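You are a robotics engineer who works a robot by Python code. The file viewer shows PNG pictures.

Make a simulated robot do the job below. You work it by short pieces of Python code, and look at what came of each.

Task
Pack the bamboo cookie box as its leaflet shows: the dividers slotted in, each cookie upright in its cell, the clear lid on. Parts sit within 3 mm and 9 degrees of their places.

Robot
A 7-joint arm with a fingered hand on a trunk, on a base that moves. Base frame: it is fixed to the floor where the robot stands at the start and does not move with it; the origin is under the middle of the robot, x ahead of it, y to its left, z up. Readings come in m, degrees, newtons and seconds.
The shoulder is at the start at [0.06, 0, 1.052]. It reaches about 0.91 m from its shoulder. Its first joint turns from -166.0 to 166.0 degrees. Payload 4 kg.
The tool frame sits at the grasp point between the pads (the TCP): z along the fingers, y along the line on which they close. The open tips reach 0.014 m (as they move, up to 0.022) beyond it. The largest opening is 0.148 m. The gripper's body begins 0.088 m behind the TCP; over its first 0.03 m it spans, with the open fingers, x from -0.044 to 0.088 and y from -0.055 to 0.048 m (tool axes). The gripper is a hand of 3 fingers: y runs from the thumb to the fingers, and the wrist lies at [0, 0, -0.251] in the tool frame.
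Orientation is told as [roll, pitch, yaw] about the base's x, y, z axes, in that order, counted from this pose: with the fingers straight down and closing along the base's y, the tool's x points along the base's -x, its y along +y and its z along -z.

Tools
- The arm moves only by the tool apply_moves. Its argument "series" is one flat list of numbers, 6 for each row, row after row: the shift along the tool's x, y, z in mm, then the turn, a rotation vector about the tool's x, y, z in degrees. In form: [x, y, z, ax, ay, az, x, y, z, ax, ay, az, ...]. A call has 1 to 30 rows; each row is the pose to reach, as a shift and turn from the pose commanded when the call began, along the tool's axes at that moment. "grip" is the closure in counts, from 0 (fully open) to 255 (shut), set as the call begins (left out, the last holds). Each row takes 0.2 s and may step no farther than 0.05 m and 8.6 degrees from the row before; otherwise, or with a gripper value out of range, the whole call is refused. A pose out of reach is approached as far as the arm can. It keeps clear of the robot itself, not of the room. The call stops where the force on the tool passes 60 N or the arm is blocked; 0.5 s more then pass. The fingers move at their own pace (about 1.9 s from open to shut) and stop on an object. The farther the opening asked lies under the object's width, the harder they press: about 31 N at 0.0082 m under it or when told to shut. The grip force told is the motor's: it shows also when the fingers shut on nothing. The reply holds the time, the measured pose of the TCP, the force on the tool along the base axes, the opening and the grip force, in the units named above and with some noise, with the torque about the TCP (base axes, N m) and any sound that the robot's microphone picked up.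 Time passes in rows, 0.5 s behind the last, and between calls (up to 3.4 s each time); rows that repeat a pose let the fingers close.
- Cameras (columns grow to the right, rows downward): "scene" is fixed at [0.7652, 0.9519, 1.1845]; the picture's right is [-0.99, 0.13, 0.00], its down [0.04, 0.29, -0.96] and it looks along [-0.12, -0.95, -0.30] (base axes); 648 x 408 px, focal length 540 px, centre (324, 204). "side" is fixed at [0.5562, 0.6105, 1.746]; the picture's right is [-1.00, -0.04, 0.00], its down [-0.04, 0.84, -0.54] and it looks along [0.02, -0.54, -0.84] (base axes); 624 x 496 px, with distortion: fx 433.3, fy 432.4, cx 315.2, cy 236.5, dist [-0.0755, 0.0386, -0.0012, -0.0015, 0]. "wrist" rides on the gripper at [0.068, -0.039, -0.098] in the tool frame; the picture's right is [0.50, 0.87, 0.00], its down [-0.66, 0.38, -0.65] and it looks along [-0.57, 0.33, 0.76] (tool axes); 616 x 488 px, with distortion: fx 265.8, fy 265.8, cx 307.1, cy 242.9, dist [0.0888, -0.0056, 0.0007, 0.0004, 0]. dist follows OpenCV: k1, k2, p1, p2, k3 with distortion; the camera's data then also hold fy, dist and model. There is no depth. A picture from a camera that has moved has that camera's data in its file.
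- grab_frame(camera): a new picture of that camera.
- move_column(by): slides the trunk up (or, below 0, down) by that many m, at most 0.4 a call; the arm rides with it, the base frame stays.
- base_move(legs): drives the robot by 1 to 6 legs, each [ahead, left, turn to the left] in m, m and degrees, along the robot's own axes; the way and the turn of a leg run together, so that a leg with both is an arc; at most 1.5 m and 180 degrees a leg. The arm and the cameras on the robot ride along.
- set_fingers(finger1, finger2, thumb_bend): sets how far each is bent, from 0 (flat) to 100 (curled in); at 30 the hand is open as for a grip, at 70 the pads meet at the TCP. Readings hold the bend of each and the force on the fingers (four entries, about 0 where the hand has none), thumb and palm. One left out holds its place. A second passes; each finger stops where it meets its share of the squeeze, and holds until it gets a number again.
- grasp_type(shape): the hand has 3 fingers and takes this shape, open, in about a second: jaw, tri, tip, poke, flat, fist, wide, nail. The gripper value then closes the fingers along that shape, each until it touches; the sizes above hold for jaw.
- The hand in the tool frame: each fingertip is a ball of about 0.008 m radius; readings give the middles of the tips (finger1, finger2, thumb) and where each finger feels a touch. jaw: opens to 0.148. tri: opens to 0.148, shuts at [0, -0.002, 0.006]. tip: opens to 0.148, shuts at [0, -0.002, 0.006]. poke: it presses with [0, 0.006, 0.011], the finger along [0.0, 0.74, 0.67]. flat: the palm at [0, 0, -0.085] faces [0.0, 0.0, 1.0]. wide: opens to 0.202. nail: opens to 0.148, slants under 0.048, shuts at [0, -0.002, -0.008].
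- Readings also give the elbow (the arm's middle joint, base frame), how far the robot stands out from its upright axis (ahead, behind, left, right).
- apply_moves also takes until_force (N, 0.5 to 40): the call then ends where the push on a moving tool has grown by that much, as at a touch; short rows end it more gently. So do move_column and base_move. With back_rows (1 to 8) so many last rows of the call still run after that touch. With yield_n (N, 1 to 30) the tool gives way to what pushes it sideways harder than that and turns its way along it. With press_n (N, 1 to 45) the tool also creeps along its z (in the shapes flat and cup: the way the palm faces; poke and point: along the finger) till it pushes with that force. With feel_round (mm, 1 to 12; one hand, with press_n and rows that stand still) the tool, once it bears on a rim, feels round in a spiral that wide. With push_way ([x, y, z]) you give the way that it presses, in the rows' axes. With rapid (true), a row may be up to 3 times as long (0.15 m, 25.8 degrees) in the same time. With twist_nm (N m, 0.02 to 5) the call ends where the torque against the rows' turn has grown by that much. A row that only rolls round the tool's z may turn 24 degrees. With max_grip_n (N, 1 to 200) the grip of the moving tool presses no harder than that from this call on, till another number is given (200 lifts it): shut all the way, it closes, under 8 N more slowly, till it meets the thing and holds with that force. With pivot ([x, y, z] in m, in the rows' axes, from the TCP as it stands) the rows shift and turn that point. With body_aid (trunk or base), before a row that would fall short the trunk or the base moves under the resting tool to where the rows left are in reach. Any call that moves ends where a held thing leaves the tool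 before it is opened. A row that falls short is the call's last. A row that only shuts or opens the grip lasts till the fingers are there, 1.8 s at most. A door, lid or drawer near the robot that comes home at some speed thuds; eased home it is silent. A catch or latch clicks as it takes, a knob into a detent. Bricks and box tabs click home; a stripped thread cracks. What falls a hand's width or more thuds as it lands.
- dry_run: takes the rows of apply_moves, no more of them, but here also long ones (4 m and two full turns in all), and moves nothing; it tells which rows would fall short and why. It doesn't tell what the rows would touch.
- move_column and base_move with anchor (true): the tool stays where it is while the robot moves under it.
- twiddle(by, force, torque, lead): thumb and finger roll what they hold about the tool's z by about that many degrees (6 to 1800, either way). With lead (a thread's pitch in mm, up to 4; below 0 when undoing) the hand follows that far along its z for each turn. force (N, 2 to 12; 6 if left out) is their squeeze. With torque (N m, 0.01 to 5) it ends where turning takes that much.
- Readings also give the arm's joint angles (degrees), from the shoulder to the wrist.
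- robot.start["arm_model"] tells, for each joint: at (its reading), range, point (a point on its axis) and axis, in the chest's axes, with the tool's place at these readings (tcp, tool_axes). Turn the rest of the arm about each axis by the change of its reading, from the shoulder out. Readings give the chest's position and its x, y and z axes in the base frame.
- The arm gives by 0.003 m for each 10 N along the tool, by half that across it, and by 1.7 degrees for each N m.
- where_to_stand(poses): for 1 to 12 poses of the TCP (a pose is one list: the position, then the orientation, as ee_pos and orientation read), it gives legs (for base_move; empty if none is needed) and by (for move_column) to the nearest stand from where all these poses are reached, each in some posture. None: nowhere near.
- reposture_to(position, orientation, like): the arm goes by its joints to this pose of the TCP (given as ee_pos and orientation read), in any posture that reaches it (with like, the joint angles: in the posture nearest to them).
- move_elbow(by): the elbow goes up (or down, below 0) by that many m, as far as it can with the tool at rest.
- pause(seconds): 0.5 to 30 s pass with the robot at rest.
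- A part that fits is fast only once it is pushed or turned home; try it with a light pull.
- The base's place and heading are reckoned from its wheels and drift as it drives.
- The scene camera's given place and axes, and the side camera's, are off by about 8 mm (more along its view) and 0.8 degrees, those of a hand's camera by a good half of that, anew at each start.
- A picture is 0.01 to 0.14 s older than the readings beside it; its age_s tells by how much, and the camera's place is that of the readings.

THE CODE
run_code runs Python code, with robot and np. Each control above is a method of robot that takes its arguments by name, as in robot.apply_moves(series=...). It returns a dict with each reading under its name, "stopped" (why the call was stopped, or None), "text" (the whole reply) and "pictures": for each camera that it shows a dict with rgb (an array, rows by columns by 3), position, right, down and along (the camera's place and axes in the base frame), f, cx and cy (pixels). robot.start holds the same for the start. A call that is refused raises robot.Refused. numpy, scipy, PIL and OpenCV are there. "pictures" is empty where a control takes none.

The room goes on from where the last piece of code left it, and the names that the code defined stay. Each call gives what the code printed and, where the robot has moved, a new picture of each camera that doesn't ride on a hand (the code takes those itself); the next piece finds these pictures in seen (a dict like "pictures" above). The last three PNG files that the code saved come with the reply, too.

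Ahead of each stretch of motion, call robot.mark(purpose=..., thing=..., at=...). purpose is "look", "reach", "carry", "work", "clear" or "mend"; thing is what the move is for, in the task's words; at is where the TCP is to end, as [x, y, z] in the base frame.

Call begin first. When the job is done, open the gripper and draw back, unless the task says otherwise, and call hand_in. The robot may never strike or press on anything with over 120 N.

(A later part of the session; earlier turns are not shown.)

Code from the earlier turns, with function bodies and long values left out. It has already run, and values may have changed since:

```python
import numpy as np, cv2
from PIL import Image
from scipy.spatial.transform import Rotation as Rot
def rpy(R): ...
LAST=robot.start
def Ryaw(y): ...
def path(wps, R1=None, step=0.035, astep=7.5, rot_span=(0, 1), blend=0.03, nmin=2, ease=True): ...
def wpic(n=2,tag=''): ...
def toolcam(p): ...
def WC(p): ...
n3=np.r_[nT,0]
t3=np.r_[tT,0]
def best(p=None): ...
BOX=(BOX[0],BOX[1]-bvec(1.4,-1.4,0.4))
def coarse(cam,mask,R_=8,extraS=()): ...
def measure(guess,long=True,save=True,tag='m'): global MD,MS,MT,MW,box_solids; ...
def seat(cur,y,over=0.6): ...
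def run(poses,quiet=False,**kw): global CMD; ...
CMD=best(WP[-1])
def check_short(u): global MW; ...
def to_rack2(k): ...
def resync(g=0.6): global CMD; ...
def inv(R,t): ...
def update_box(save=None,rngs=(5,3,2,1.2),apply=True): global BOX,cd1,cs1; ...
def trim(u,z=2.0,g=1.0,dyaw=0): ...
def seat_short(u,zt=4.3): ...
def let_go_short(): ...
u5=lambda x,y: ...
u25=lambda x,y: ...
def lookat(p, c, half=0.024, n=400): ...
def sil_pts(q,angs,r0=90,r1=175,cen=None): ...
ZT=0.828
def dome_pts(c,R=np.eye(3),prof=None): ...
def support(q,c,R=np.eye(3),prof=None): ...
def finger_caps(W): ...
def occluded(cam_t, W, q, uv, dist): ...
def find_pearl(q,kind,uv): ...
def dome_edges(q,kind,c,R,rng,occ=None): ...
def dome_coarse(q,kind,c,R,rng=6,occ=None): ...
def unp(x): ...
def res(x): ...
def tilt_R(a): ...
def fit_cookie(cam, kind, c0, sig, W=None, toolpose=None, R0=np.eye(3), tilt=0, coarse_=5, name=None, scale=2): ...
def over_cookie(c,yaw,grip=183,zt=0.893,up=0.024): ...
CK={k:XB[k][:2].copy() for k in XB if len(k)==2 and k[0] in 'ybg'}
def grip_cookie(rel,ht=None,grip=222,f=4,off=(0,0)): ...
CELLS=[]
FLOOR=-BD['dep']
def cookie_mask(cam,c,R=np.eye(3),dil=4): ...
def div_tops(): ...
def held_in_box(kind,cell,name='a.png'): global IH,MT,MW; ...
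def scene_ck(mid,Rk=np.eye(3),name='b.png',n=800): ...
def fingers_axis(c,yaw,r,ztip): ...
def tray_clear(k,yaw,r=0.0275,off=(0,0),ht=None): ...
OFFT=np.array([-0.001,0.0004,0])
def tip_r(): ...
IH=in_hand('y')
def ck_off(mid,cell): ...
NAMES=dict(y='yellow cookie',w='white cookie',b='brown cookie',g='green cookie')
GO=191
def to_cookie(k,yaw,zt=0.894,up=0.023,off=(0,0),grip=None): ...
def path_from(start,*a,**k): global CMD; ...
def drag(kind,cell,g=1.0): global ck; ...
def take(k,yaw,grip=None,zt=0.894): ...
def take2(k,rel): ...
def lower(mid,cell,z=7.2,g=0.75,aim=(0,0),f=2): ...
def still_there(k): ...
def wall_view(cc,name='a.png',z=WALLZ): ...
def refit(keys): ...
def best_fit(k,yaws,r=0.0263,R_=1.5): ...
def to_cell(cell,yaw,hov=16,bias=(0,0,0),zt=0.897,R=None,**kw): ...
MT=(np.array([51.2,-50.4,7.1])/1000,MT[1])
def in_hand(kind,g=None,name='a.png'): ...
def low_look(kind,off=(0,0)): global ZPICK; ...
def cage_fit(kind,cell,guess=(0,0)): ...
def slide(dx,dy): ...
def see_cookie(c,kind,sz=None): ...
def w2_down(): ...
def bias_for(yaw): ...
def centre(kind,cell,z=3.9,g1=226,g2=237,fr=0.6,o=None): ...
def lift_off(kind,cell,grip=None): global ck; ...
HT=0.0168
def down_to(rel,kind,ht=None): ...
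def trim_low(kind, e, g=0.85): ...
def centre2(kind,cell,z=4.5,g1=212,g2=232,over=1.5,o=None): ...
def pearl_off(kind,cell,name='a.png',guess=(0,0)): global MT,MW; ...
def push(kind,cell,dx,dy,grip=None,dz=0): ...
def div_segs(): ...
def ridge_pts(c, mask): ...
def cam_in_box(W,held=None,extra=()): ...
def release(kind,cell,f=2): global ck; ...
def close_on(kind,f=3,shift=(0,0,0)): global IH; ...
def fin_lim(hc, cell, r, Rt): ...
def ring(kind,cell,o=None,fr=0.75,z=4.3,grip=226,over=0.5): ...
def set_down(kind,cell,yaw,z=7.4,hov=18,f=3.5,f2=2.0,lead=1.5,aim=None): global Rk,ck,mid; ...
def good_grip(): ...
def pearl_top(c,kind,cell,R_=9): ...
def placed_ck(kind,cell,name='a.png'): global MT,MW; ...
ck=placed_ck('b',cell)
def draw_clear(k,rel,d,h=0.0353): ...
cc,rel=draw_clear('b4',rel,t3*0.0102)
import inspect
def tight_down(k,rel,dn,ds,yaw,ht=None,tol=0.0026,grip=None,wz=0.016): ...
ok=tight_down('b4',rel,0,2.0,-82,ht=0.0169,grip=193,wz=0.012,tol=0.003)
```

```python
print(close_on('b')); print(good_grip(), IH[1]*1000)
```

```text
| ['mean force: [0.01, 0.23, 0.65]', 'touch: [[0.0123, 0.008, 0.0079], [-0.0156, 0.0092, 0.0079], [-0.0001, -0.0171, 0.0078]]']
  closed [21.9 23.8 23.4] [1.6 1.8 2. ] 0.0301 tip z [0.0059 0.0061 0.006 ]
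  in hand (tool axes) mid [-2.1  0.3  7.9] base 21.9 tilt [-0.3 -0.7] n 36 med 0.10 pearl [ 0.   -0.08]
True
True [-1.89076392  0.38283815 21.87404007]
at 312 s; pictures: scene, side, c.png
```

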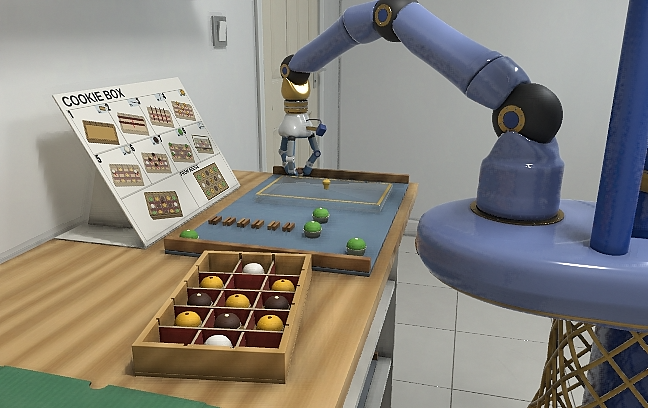

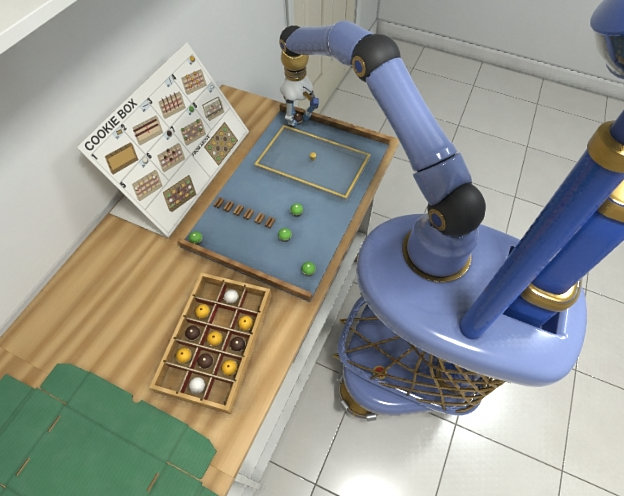

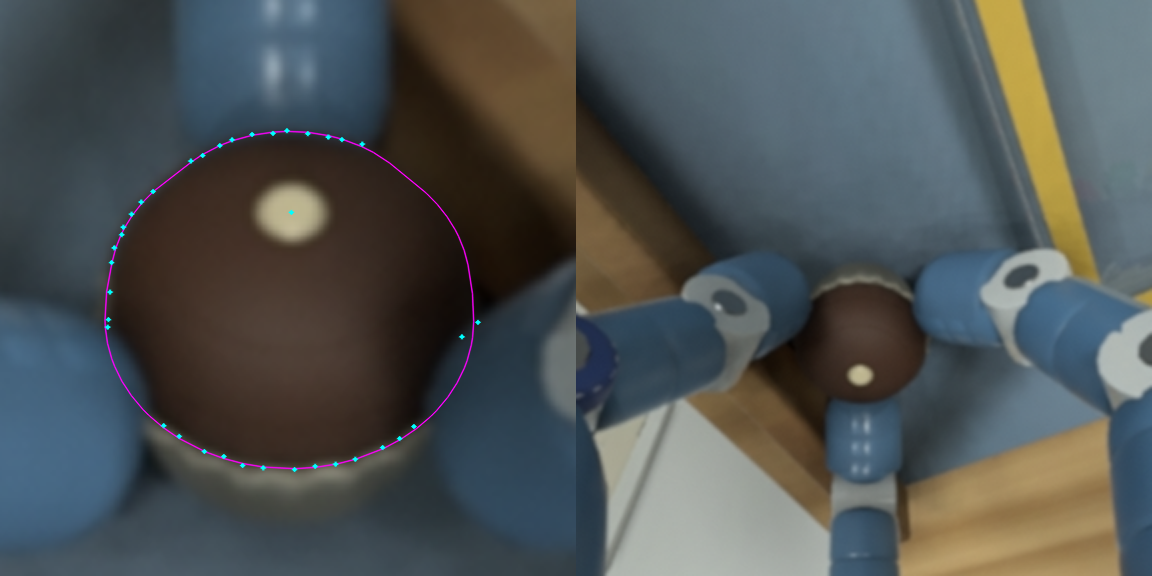

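```python
cell=np.array([0,-52]); print(set_down('b',cell,-87)); print(ck)
```

```text
| ['touch: [[0.0127, 0.0087, 0.0068], [-0.0148, 0.0087, 0.0082], [-0.0007, -0.016, 0.0066]]']
  in hand (tool axes) mid [-2.3  0.8  8.6] base 22.6 tilt [ 0.5 -2.8] n 35 med 0.10 pearl [ 0.01 -0.04]
  tool in box [ -1.3 -46.6  18.5] minus cmd [-1.   1.2  0.5] | cookie off [0.1 3.4] base z -4.1 tilt [ 1.2 -2.8] box n 736 med 0.28 div n 109 med 0.20
  | ['touch: [[0.0142, 0.0079, 0.0085], [-0.0151, 0.0087, 0.0087], [-0.0001, -0.0161, 0.0071]]']
   [22.4 22.9 21.9] [0.8, 1.3, 0.0, 0.0, 1.4, 0.1] None
  in hand (tool axes) mid [-1.8 -0.   6.6] base 20.6 tilt [2.5 3.2] n 26 med 0.13 pearl [-0.  -0.1]
  tool in box [ -0.9 -47.9   7.7] minus cmd [-0.5  1.1  0. ] | cookie off [-0.4  2.4] base z -12.9 tilt [1.8 3.6] box n 763 med 0.26 div n 97 med 0.10
  off [-0.  2.] aim [0.4 1.5]
  | ['mean force: [0.05, 0.06, 0.01]']
  open [26.7 27.1 27.3] [0.0, 0.0, 0.0, 0.0, 0.1, 0.1]
  placed off [-1.7  3.8] n 46 med 0.09 pearl [ 0.02 -0.02] | tool [ -0.8 -47.7   7.4] box n 771 med 0.28 div n 117 med 0.10
True
[-0.00172061 -0.04818021 -0.03364627]
at 320 s; pictures: scene, side, b.png, a.png
```

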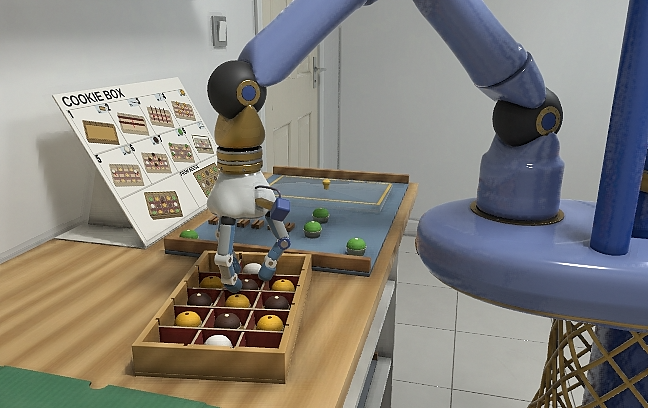

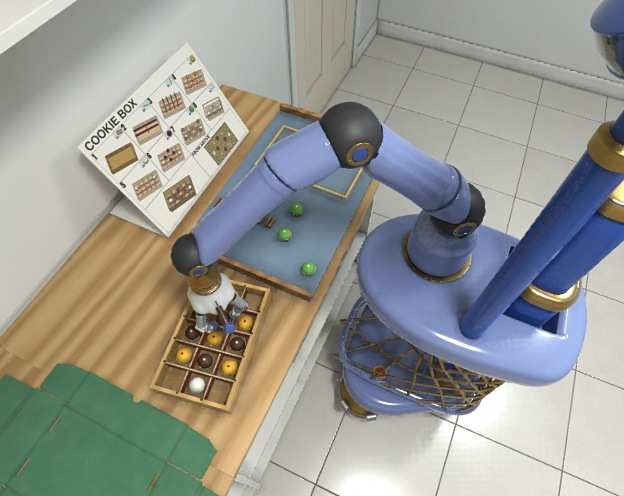

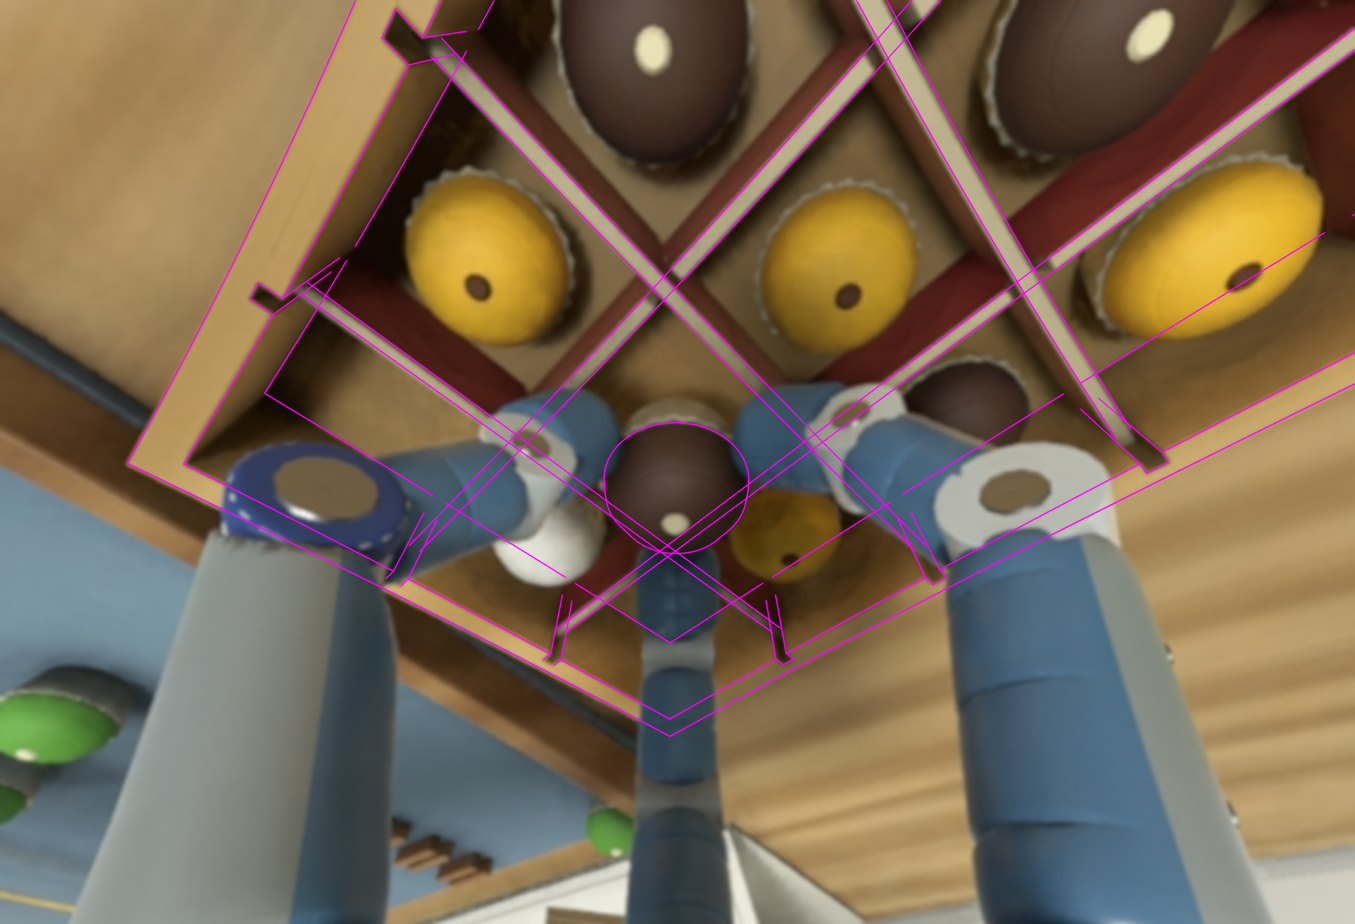

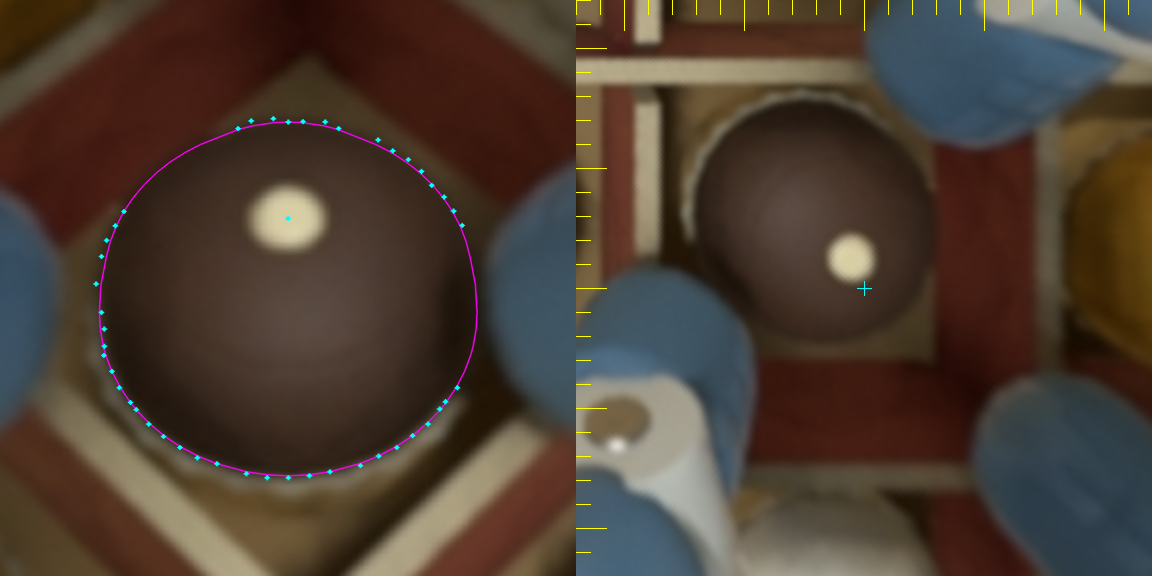

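```python
o=ring('b',cell,grip=230,over=1.4,z=4.2); print(o)
```

```text
plan [([-0.7, 2.8], np.float64(7.4)), ([-1.3, 2.9], np.float64(5.8)), ([-1.3, 2.9], 4.2), ([-0.7, 1.6], 4.2), ([0.1, -0.1], 4.2), ([0.6, -1.3], 4.2)]
  | ['touch: [[0.0132, 0.0046, 0.014], -, [0.0016, -0.0121, 0.0122]]']
   [16.8 15.  15.2] [0.9, 0.0, 0.0, 0.1, 0.5, 0.1]
  pearl [-0.3 -0.1] tool [ -0.4 -51.4   4.3] box n 794 med 0.26 div n 113 med 0.20
[-0.32560883 -0.08925134]
at 322 s; pictures: scene, side, c.png
```

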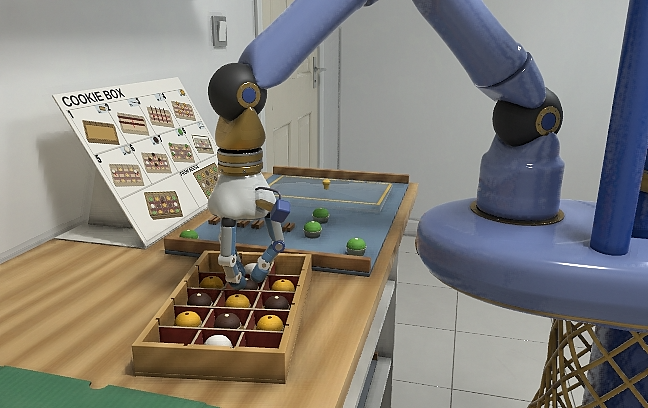

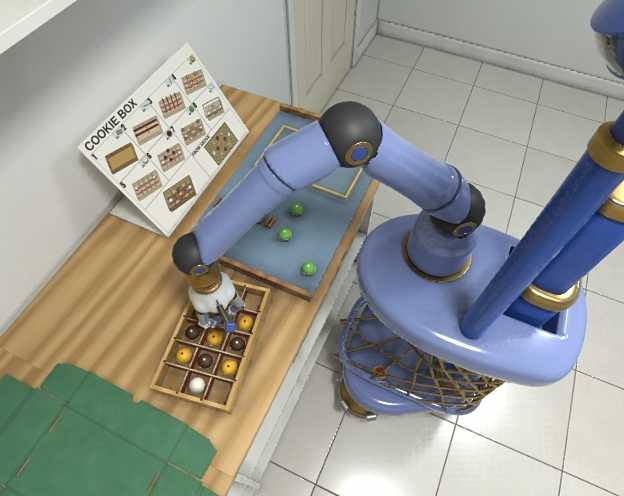

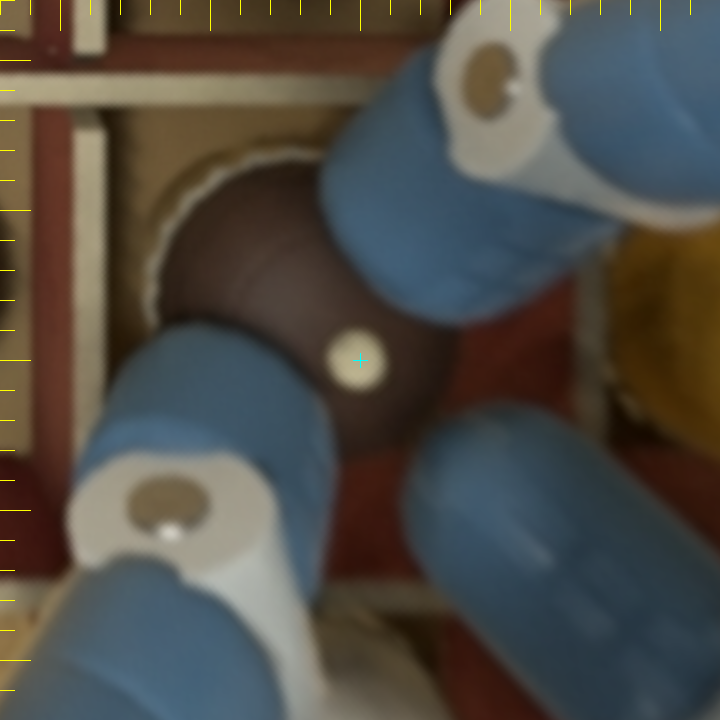

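```python
lift_off('b',cell,216); CELLS.append((cell,'b',ck)) if False else None
print(CELLS[-1], type(CELLS)); print(CK)
```

```text
placed off [-0.2 -0.4] n 43 med 0.09 pearl [-0.03 -0.04] | tool [ -0.6 -53.2  27.4] box n 711 med 0.27 div n 134 med 0.20
('b', 0, 52) <class 'list'>
{'g1': array([0.59210434, 0.1164865 ]), 'g2': array([0.6553029 , 0.02260384]), 'g3': array([ 0.62968894, -0.05696868]), 'g4': array([0.87547115, 0.04159621]), 'b4': array([ 0.64470096, -0.40513728])}
at 323 s; pictures: scene, side, a.png
```

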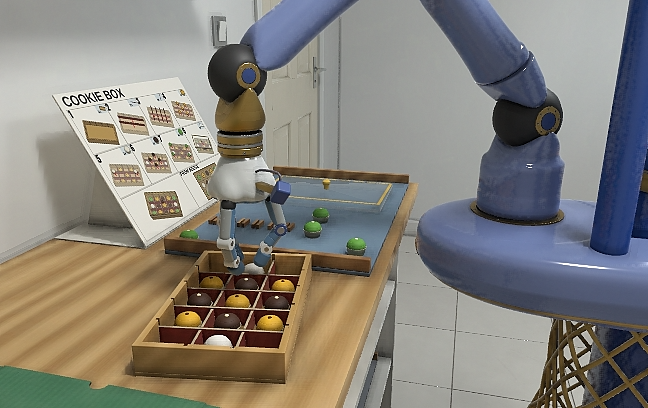

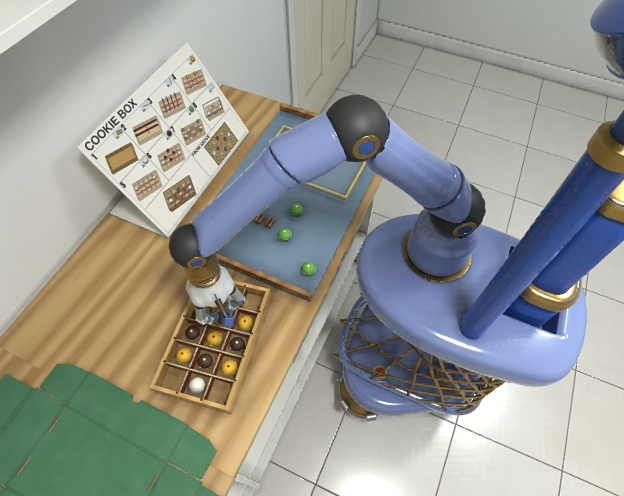

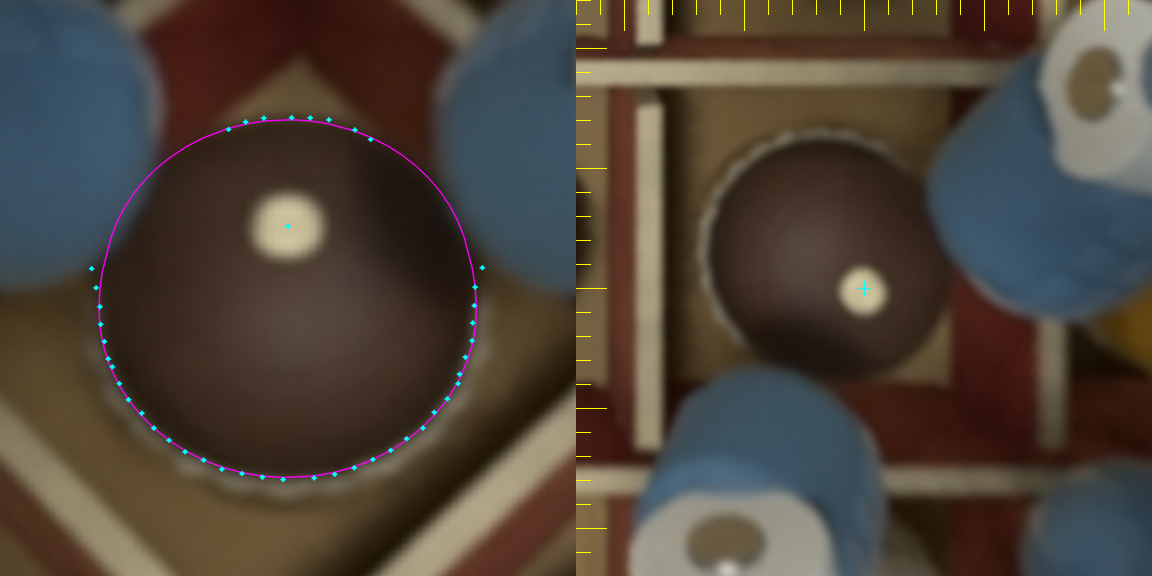

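```python
CELLS.append(('b',0,-52)); CK.pop('b4')
for k in CK: still_there(k)
update_box()
for cell in [(52,104),(-52,104),(-52,-104),(52,-104)]:
    print(cell)
    for y in range(-150,-20,3):
        Rt=BOX[0].T@Ryaw(y)
        v=[fin_lim(np.zeros(2),np.array(cell),r,Rt) for r in(23,27,15)]
        if v[1]<14.6: print('   ',y,np.round(v,1),'f1 dir',np.round(np.degrees(np.arctan2(*(Rt@[.866,.5,0])[1::-1])),0))
for k in CK:
    print(k,[(y,tray_clear(k,y)) for y in range(-147,-20,15)])
```

```text
side cam g1 [-2.3  0.3] n 47 med 0.52 pearl [ 0.08 -0.05]
  side cam g2 [-2.2  0.2] n 53 med 0.49 pearl [0.11 0.04]
  side cam g3 [-1.1  2.2] n 16 med 0.46 pearl [-0.11  0.  ]
  side cam g4 [6.2 0.7] n 0 med nan pearl [0. 0.]
  box moved [ 0.   -0.01] 0.03 med 0.09 692
(52, 104)
    -117 [11.7 14.5  6.7] f1 dir 45.0
(-52, 104)
    -147 [11.7 14.5  6.7] f1 dir 15.0
    -27 [11.7 14.5  6.7] f1 dir 135.0
(-52, -104)
    -57 [11.7 14.5  6.7] f1 dir 105.0
(52, -104)
    -87 [11.7 14.5  6.7] f1 dir 75.0
g1 [(-147, (np.float64(25.2), 'wall')), (-132, (np.float64(22.3), 'wall')), (-117, (np.float64(15.3), 'wall')), (-102, (np.float64(10.7), 'wall')), (-87, (np.float64(8.7), 'wall')), (-72, (np.float64(9.1), 'wall')), (-57, (np.float64(12.0), 'wall')), (-42, (np.float64(17.4), 'wall')), (-27, (np.float64(25.2), 'wall'))]
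g2 [(-147, (np.float64(19.8), 'g3')), (-132, (np.float64(19.2), 'g3')), (-117, (np.float64(23.9), 'g3')), (-102, (np.float64(32.2), 'g3')), (-87, (np.float64(41.9), 'g3')), (-72, (np.float64(44.0), 'g3')), (-57, (np.float64(34.3), 'g3')), (-42, (np.float64(25.5), 'g3')), (-27, (np.float64(19.8), 'g3'))]
g3 [(-147, (np.float64(37.0), 'lid')), (-132, (np.float64(37.5), 'lid')), (-117, (np.float64(34.3), 'g2')), (-102, (np.float64(25.5), 'g2')), (-87, (np.float64(19.8), 'g2')), (-72, (np.float64(19.2), 'g2')), (-57, (np.float64(23.9), 'g2')), (-42, (np.float64(32.2), 'g2')), (-27, (np.float64(37.0), 'lid'))]
g4 [(-147, (np.float64(-6.5), 'wall')), (-132, (np.float64(-8.4), 'wall')), (-117, (np.float64(-9.0), 'wall')), (-102, (np.float64(-9.0), 'wall')), (-87, (np.float64(-9.0), 'wall')), (-72, (np.float64(-9.0), 'wall')), (-57, (np.float64(-9.0), 'wall')), (-42, (np.float64(-9.0), 'wall')), (-27, (np.float64(-6.5), 'wall'))]
at 323 s; pictures: none, as the robot has not moved
```

```python
ok=take('g1',-57,grip=GO); print(ok,good_grip() if ok else None)
```

```text
t 325.0 pos [0.5898, 0.1167, 0.8695] ori [0.2, -0.2, -56.8] F [0.0, 0.3, -0.7] M [-0.02, -0.02, 0.0] w 0.0357 gf 0.1 stop None
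  cookie [0.5918 0.1155 0.8283] from tool [  1.3  -1.5 -42.4] tool-cmd [-0.8 -0.1 -2.8] n 58 med 0.15 pearl [ 0.02 -0.16]
  cookie in tool axes [-0.5 -0.1 22.8] n 60 med 0.16 pearl [ 0.01 -0.15] forces [0.0, 0.0, 0.1, 0.0, 0.0, 0.0]
  | ['mean force: [-0.14, 0.14, 0.18]', 'touch: [[0.0148, 0.0092, 0.0069], [-0.0149, 0.0079, 0.0079], [-0.0001, -0.0163, 0.0078]]']
  closed [23.2 23.8 22.2] [3.2 1.6 2.8] 0.0294 tip z [0.0056 0.0053 0.0058]
  in hand (tool axes) mid [-1.5  1.4  8.1] base 22.1 tilt [-0.6  0.1] n 46 med 0.15 pearl [ 0.01 -0.12]
True True
at 327 s; pictures: scene, side, d.png, c.png
```

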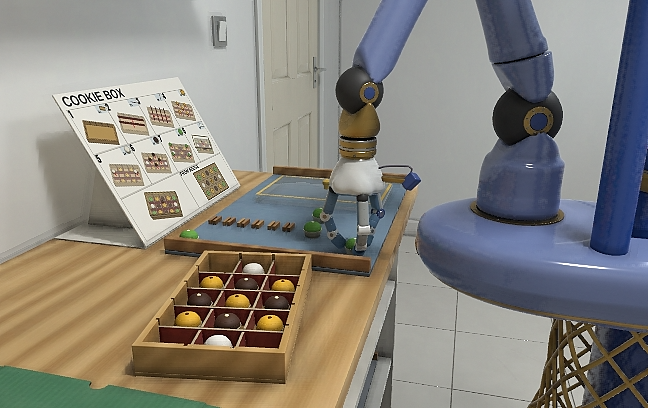

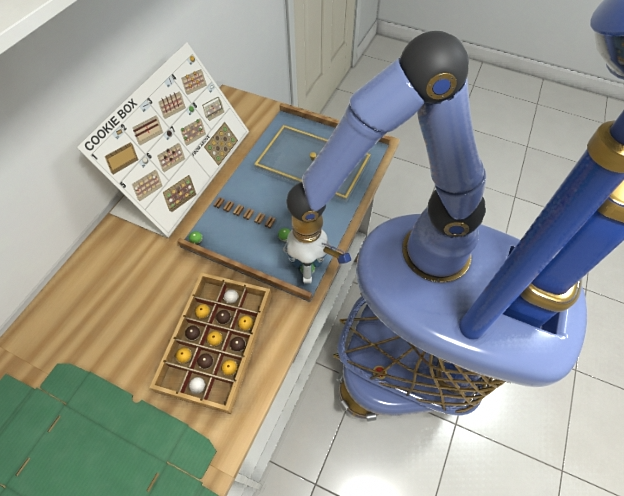

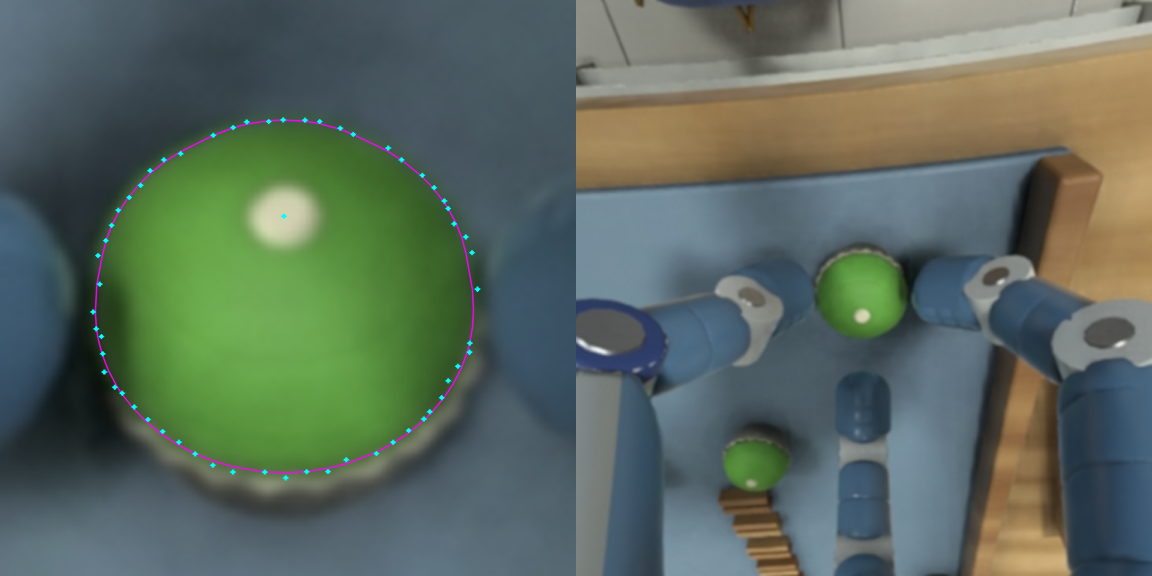

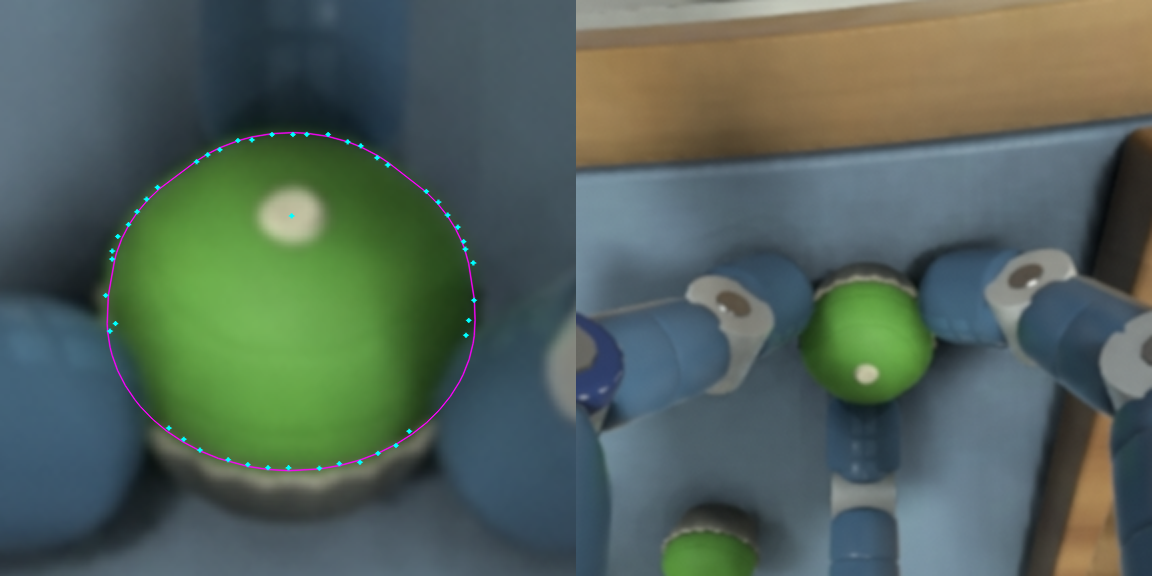

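```python
cell=np.array([-52,-104]); aim=-np.sign(cell)*1.4
print(fin_lim(aim,cell,27,BOX[0].T@Ryaw(-57)))
print(set_down('g',cell,-57,z=13.0,aim=aim)); print(ck)
```

```text
13.281463644263363
  | ['touch: [[0.0142, 0.008, 0.0066], [-0.0149, 0.0097, 0.0083], [-0.0014, -0.0167, 0.0071]]']
  in hand (tool axes) mid [-1.7  1.4  8.3] base 22.3 tilt [ 0.  -0.3] n 46 med 0.15 pearl [ 0.01 -0.07]
  tool in box [ -54.3 -102.7   21.6] minus cmd [-2.7 -1.8 -1.4] | cookie off [-0.1  1.1] base z -0.7 tilt [-0.1 -0.3] box n 474 med 0.22 div n 49 med 0.20
   [18.6 20.  18.3] [0.1, 0.0, 0.0, 0.1, 0.1, 0.0] stopped in row 2: the held thing left the tool; the commanded pose is now the measured one
CHECK
False
[-0.00015412 -0.052403   -0.03379289]
at 330 s; pictures: scene, side, b.png
```

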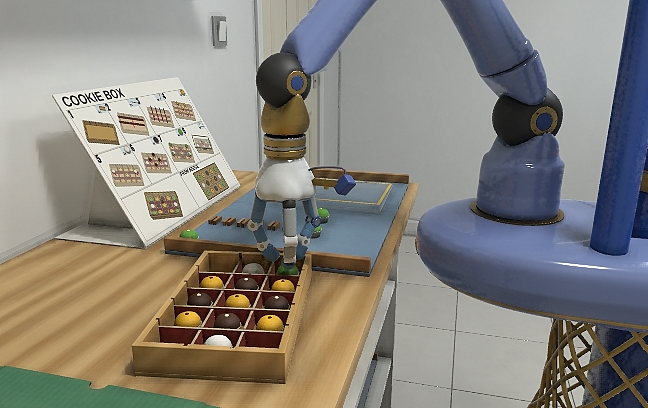

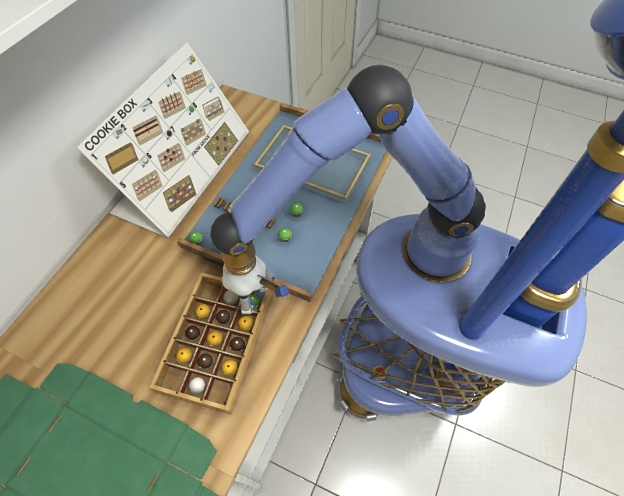

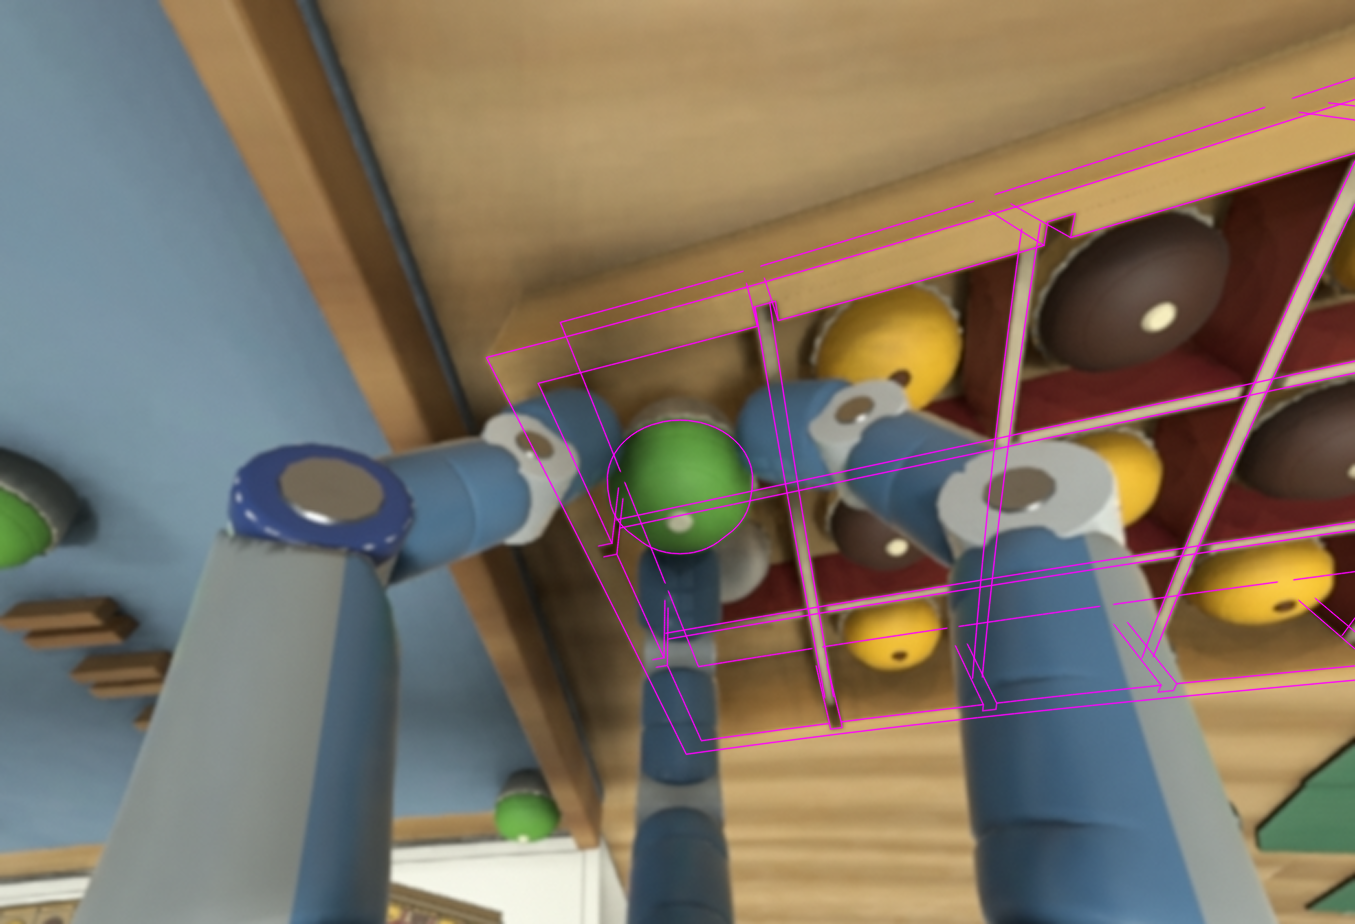

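```python
ck=placed_ck('g',cell); print(LAST['ee_pos'],LAST['gripper_width'])
```

```text
placed off [ 0.8 -4.2] n 40 med 0.18 pearl [ 0.   -0.16] | tool [ -53.7 -101.9   15.1] box n 458 med 0.22 div n 63 med 0.20
[0.7117, 0.2086, 0.8752] 0.0251
at 330 s; pictures: a.png
```

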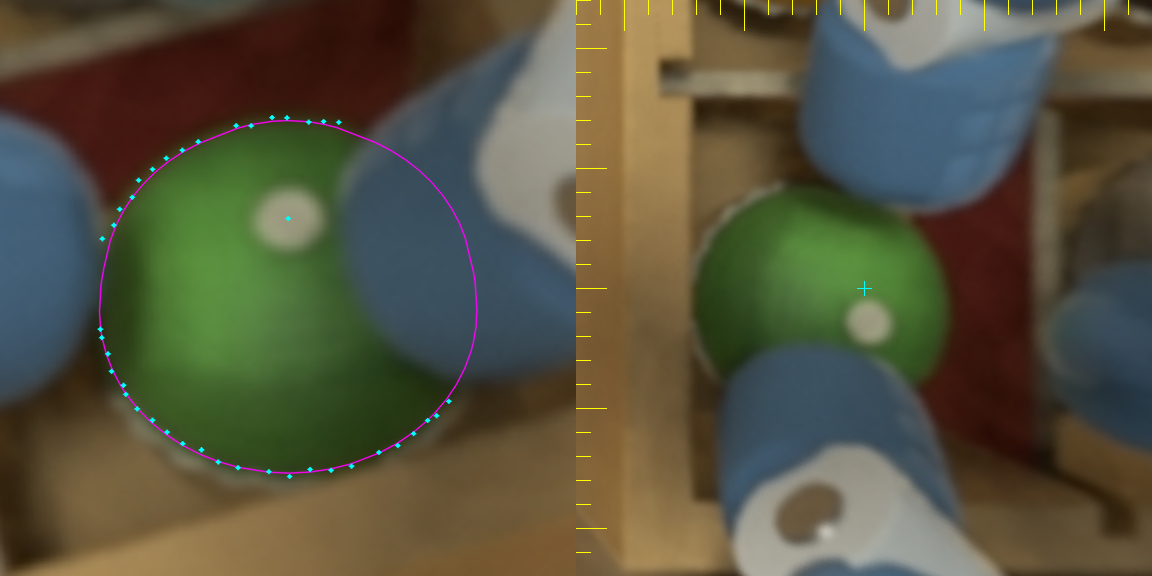

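```python
from scipy.optimize import least_squares, minimize
DOME=np.array([[15.9,14.4],[15.7,16.2],[15.1,19.3],[11.5,24.5],[8,26],[0,26.8]])
_dm=np.vstack([np.linspace(DOME[i],DOME[i+1],14) for i in range(len(DOME)-1)])
RF=8.7; FL=FLOOR*1000
def hand_pts(hc,Rt,r):
    # hc: hand centre (mm, from the cell's middle, z of the tool over the rim); Rt tool axes in the box
    out=[]; r=np.broadcast_to(r,3)
    for a,rr in zip(np.radians([30,150,270]),r):
        e=np.array([np.cos(a),np.sin(a),0]); th=np.radians(np.interp(rr,[8,22,35],[60,53,46]))
        t=e*rr+[0,0,6]; j=t+20*(e*np.sin(th)-[0,0,np.cos(th)]); k=j+30*(e*0.5-[0,0,0.866])
        P=np.vstack([np.linspace(t,j,17),np.linspace(j,k,7)[1:]]); out.append(P@Rt.T+hc)
    return np.array(out)
def wall_clear(P,cell):
    d=np.full(P.shape[:-1],99.)
    for ax in(0,1):
        for sg in(-1,1):
            outer=abs(cell[ax]+sg*26)>(76 if ax==0 else 128); top_=0 if outer else -10.5; a,b=(24.3,32.3) if outer else (24.6,27.4)
            u=sg*P[...,ax]; d=np.minimum(d,np.hypot(np.maximum(np.maximum(a-u,u-b),0),np.clip(P[...,2]-top_,0,None)))
    return d.min(-1)-RF
def dome_clear(P,c):
    v=P[...,:2]-c; rr=np.linalg.norm(v,axis=-1); q=np.stack([rr,P[...,2]-FL],-1); D=q[...,None,:]-_dm; d=np.linalg.norm(D,axis=-1)
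    out=[]
    for f in range(3):
        i,j=np.unravel_index(d[f].argmin(),d[f].shape); n=D[f,i,j]/d[f,i,j]
        out.append((d[f,i,j]-RF,np.degrees(np.arctan2(n[0],n[1])),np.degrees(np.arctan2(-v[f,i,1],-v[f,i,0]))))
    return np.array(out)
def Rlean(yaw,lx,ly):
    # hand's top leans toward box (+x: lx, +y: ly) degrees; gives tool axes in the box frame
    return Rot.from_rotvec(np.radians([-ly,lx,0])).as_matrix()@BOX[0].T@Ryaw(yaw)
print(dome_clear(hand_pts(np.array([0.5,-1.3,4.3]),Rlean(-87,0,0),[16.8,15,15.2]),np.array([-0.3,-0.1])))
c0=ck[:2]*1000-cell
Rt=Rlean(-57,0,0); P=hand_pts(np.array([0,0,0]),Rt,20); print(np.round(np.degrees(np.arctan2(P[:,0,1],P[:,0,0]))))
res=[]
for yaw in(-72,-64,-57,-50):
  for lx in(0,5,10):
    for ly in(0,5,10,15,20):
      Rt=Rlean(yaw,lx,ly)
      for r in(12,14,16,18):
        for hy in np.arange(-3,9,1.5):
          f=lambda v:dome_clear(hand_pts(np.array([v[0],c0[1]+hy,v[1]]),Rt,r),c0)[1:,0]
          s=least_squares(f,[c0[0],4.],diff_step=0.02,max_nfev=12,x_scale=1)
          if s.cost>0.02: continue
          hc=np.array([s.x[0],c0[1]+hy,s.x[1]]); P=hand_pts(hc,Rt,r); dc=dome_clear(P,c0)
          if dc[0,0]<0.2: continue
          wc=np.minimum(wall_clear(P,cell),wall_clear(P+[-0.8,4.2,0],cell))
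          res.append((min(dc[1:,1]),wc.min(),yaw,lx,ly,r,np.round(hc,1),np.round(dc,1).tolist(),np.round(wc,1)))
res.sort(key=lambda o:-(o[0]+8*min(o[1],0.3)))
for o in res[:12]: print(o)
```

```text
[[ 7.23903826e-02  2.99622653e+01 -1.08713043e+02]
 [ 3.51247621e-01  3.28954232e+01  1.34183752e+02]
 [-4.12234135e-01  2.35065732e+01  2.04873726e+01]]
[ 105.  -15. -135.]
(np.float64(24.110000143564132), np.float64(1.814467788435005), -57, 5, 0, 16, array([2.3, 1.8, 5.1]), [[4.8, 49.1, -81.6], [0.0, 35.2, -173.4], [0.0, 24.1, 27.6]], array([1.8, 2.2, 1.9]))
(np.float64(23.59732589752806), np.float64(0.5384191011434538), -57, 5, 5, 16, array([3.3, 0.3, 4. ]), [[1.6, 51.3, -83.3], [0.0, 42.7, 179.5], [0.0, 23.6, 38.3]], array([0.5, 1.1, 1.3]))
(np.float64(23.53736998317262), np.float64(0.7771511851843727), -57, 5, 0, 16, array([2.7, 0.3, 4.9]), [[3.5, 45.0, -82.0], [0.0, 37.4, -178.6], [0.0, 23.5, 34.8]], array([2.2, 1.9, 0.8]))
(np.float64(23.46646568065859), np.float64(1.073163528845015), -64, 5, 0, 16, array([3. , 1.8, 5.1]), [[4.7, 50.3, -88.6], [0.0, 35.4, -179.8], [0.0, 23.5, 19.8]], array([1.5, 2.2, 1.1]))
(np.float64(23.358122977733217), np.float64(0.6177437340723291), -64, 5, 5, 16, array([ 3.6, -1.2,  3.7]), [[0.3, 48.9, -90.0], [0.0, 43.7, 168.5], [0.0, 23.4, 35.8]], array([0.6, 1.2, 1.5]))
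(np.float64(23.330792355945107), np.float64(0.9861342370022719), -64, 5, 0, 16, array([ 3.4, -1.2,  4.6]), [[2.3, 42.1, -89.4], [0.0, 40.3, 170.1], [0.0, 23.3, 33.4]], array([2.3, 1.6, 1. ]))
(np.float64(23.68025546723892), np.float64(0.24413754676986166), -72, 5, 0, 16, array([3.9, 0.3, 4.8]), [[3.6, 48.3, -97.0], [0.0, 37.1, 168.1], [0.0, 23.7, 17.5]], array([1.5, 2.2, 0.2]))
(np.float64(23.158098279225797), np.float64(0.7666018102554499), -57, 0, 5, 14, array([-0.5,  3.3,  5.3]), [[3.4, 52.0, -76.5], [0.0, 23.2, -164.5], [0.0, 23.5, 14.7]], array([0.9, 6.2, 0.8]))
(np.float64(23.033203125360384), np.float64(1.561507840470508), -50, 5, 0, 16, array([0.9, 3.3, 5.3]), [[6.2, 51.9, -73.9], [0.0, 33.3, -160.9], [0.0, 23.0, 26.8]], array([1.9, 2.8, 1.6]))
(np.float64(22.8918261922922), np.float64(0.46675919372156294), -50, 5, 0, 16, array([1.5, 1.8, 5.2]), [[4.9, 48.1, -74.4], [0.0, 34.6, -166.5], [0.0, 22.9, 34.7]], array([2.3, 2.4, 0.5]))
(np.float64(22.872048504093257), np.float64(0.37371308241703893), -72, 5, 0, 16, array([3.9, 1.8, 5. ]), [[4.8, 52.0, -96.6], [0.0, 35.3, 173.2], [0.0, 22.9, 10.4]], array([1.2, 2.3, 0.4]))
(np.float64(22.764654010718964), np.float64(0.40254588601137087), -50, 0, 0, 14, array([-2.3,  3.3,  5.9]), [[5.3, 49.1, -67.8], [-0.0, 22.8, -152.6], [-0.0, 22.8, 17.0]], array([2.5, 7.1, 0.4]))
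at 330 s; pictures: none, as the robot has not moved
```

```python
HC=np.array([-1.6,0.2,0])
def hc_now(cell):
    tt,Rt=MT; return tt*1000+Rt@HC-np.r_[cell,0]
def hand_pose(hc,Rb,cell):
    tool=np.array(hc,float)+np.r_[cell,0]-Rb@HC
    return (CMD[0]+BOX[0]@(tool-MT[0]*1000)/1000,BOX[0]@Rb)
def slerp(Ra,Rb,s): return Rot.from_rotvec(Rot.from_matrix(Rb@Ra.T).as_rotvec()*s).as_matrix()@Ra
def status(cell,c):
    P=hand_pts(hc_now(cell),MT[1],tip_r()); print('  hc',np.round(hc_now(cell),1),'walls',np.round(wall_clear(P,cell),1),'dome',np.round(dome_clear(P,np.array(c)),1).tolist(),'forces',LAST['finger forces'])
h0=hc_now(cell); Rn=BOX[0].T@CMD[1]; R1=Rlean(-62,5,1); h1=np.array([3.2,-1.0,4.9]); print(h0)
pts=[(h0+(h1-h0)*[a,a,b],slerp(Rn,R1,a)) for a,b in[(0.35,0.15),(0.85,0.45),(1,0.8),(1,1)]]
for (h,R),r in zip(pts,(18,16.5,16,16)):
    P=hand_pts(h,R,r); print(np.round(h,1),np.round(wall_clear(P,cell),1),np.round(dome_clear(P,c0),1).tolist())
rows=[hand_pose(h,R,cell) for h,R in pts]
robot.mark(purpose='mend',thing=NAMES['g'],at=rows[-1][0].tolist())
run(rows,grip=227,max_grip_n=9,quiet=True); o=pearl_off('g',cell,'c.png'); status(cell,c0)
```

```text
[-0.37279583  1.12618435 15.10044834]
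[ 0.9  0.4 13.6] [10.6 10.1  5.5] [[11.4, 33.0, -79.1], [8.6, 23.0, 178.1], [8.7, 22.8, 30.7]]
[ 2.7 -0.7 10.5] [8.9 6.8 4.6] [[7.4, 30.7, -85.1], [5.2, 23.8, 173.4], [5.7, 21.2, 33.8]]
[ 3.2 -1.   6.9] [6.4 3.7 2.6] [[3.9, 35.8, -87.2], [1.9, 31.6, 172.2], [2.3, 22.8, 35.1]]
[ 3.2 -1.   4.9] [4.7 1.9 1.3] [[2.3, 42.0, -87.2], [0.2, 38.5, 172.2], [0.4, 22.3, 35.1]]
  | ['touch: [-, -, [0.0008, -0.0124, 0.0119]]']
  pearl [ 1. -4.] tool [ -49.6 -103.1    5. ] box n 592 med 0.18 div n 75 med 0.20
  hc [ 3.6 -0.2  4.9] walls [4.2 1.9 1.7] dome [[2.8, 44.5, -88.4], [0.3, 38.3, 175.2], [0.1, 22.9, 33.4]] forces [0.2, 0.1, 0.0, 0.0, 0.4, 0.0]
at 331 s; pictures: scene, side, c.png
```

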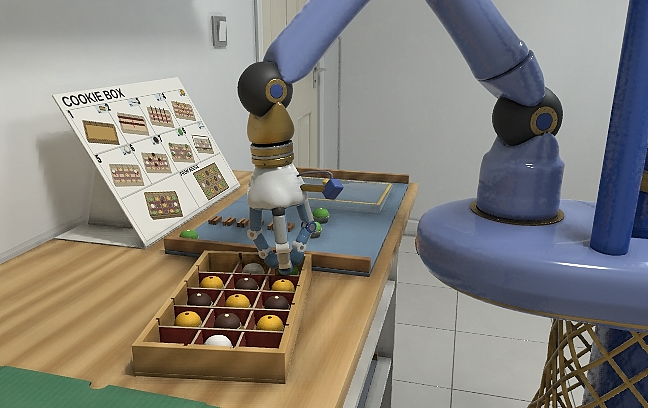

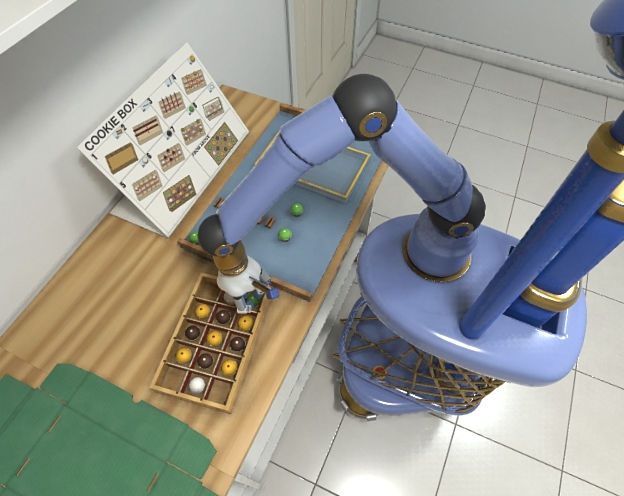

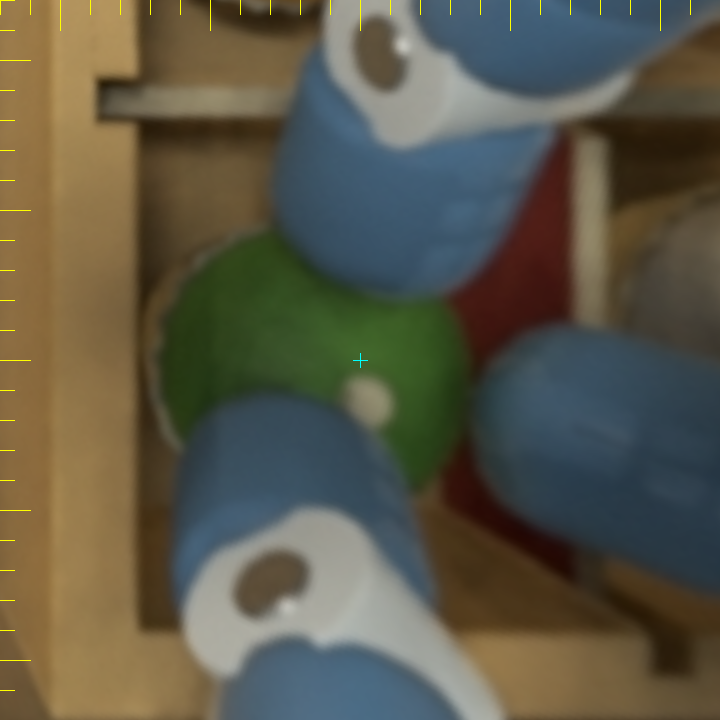

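```python
h=hc_now(cell); print(wall_clear(hand_pts(h+[-1.5,4.0,-0.9],MT[1],16),cell))
o=push('g',cell,-1.5,4.0,dz=-0.9); status(cell,o)
```

```text
[1.22749139 1.76643959 0.73652396]
   [15.9 15.7 16.2] [0.1, 0.1, 0.1, 0.0, 0.2, 0.0]
  pearl [ 0.5 -2.1] tool [ -51.3 -100.1    4.4] box n 568 med 0.18 div n 71 med 0.20
  hc [1.9 2.8 4.3] walls [2.1 2.3 0.7] dome [[3.1, 50.2, -84.5], [-1.0, 32.5, 178.3], [-0.1, 23.3, 26.4]] forces [0.1, 0.1, 0.1, 0.0, 0.2, 0.0]
at 332 s; pictures: scene, side, c.png
```

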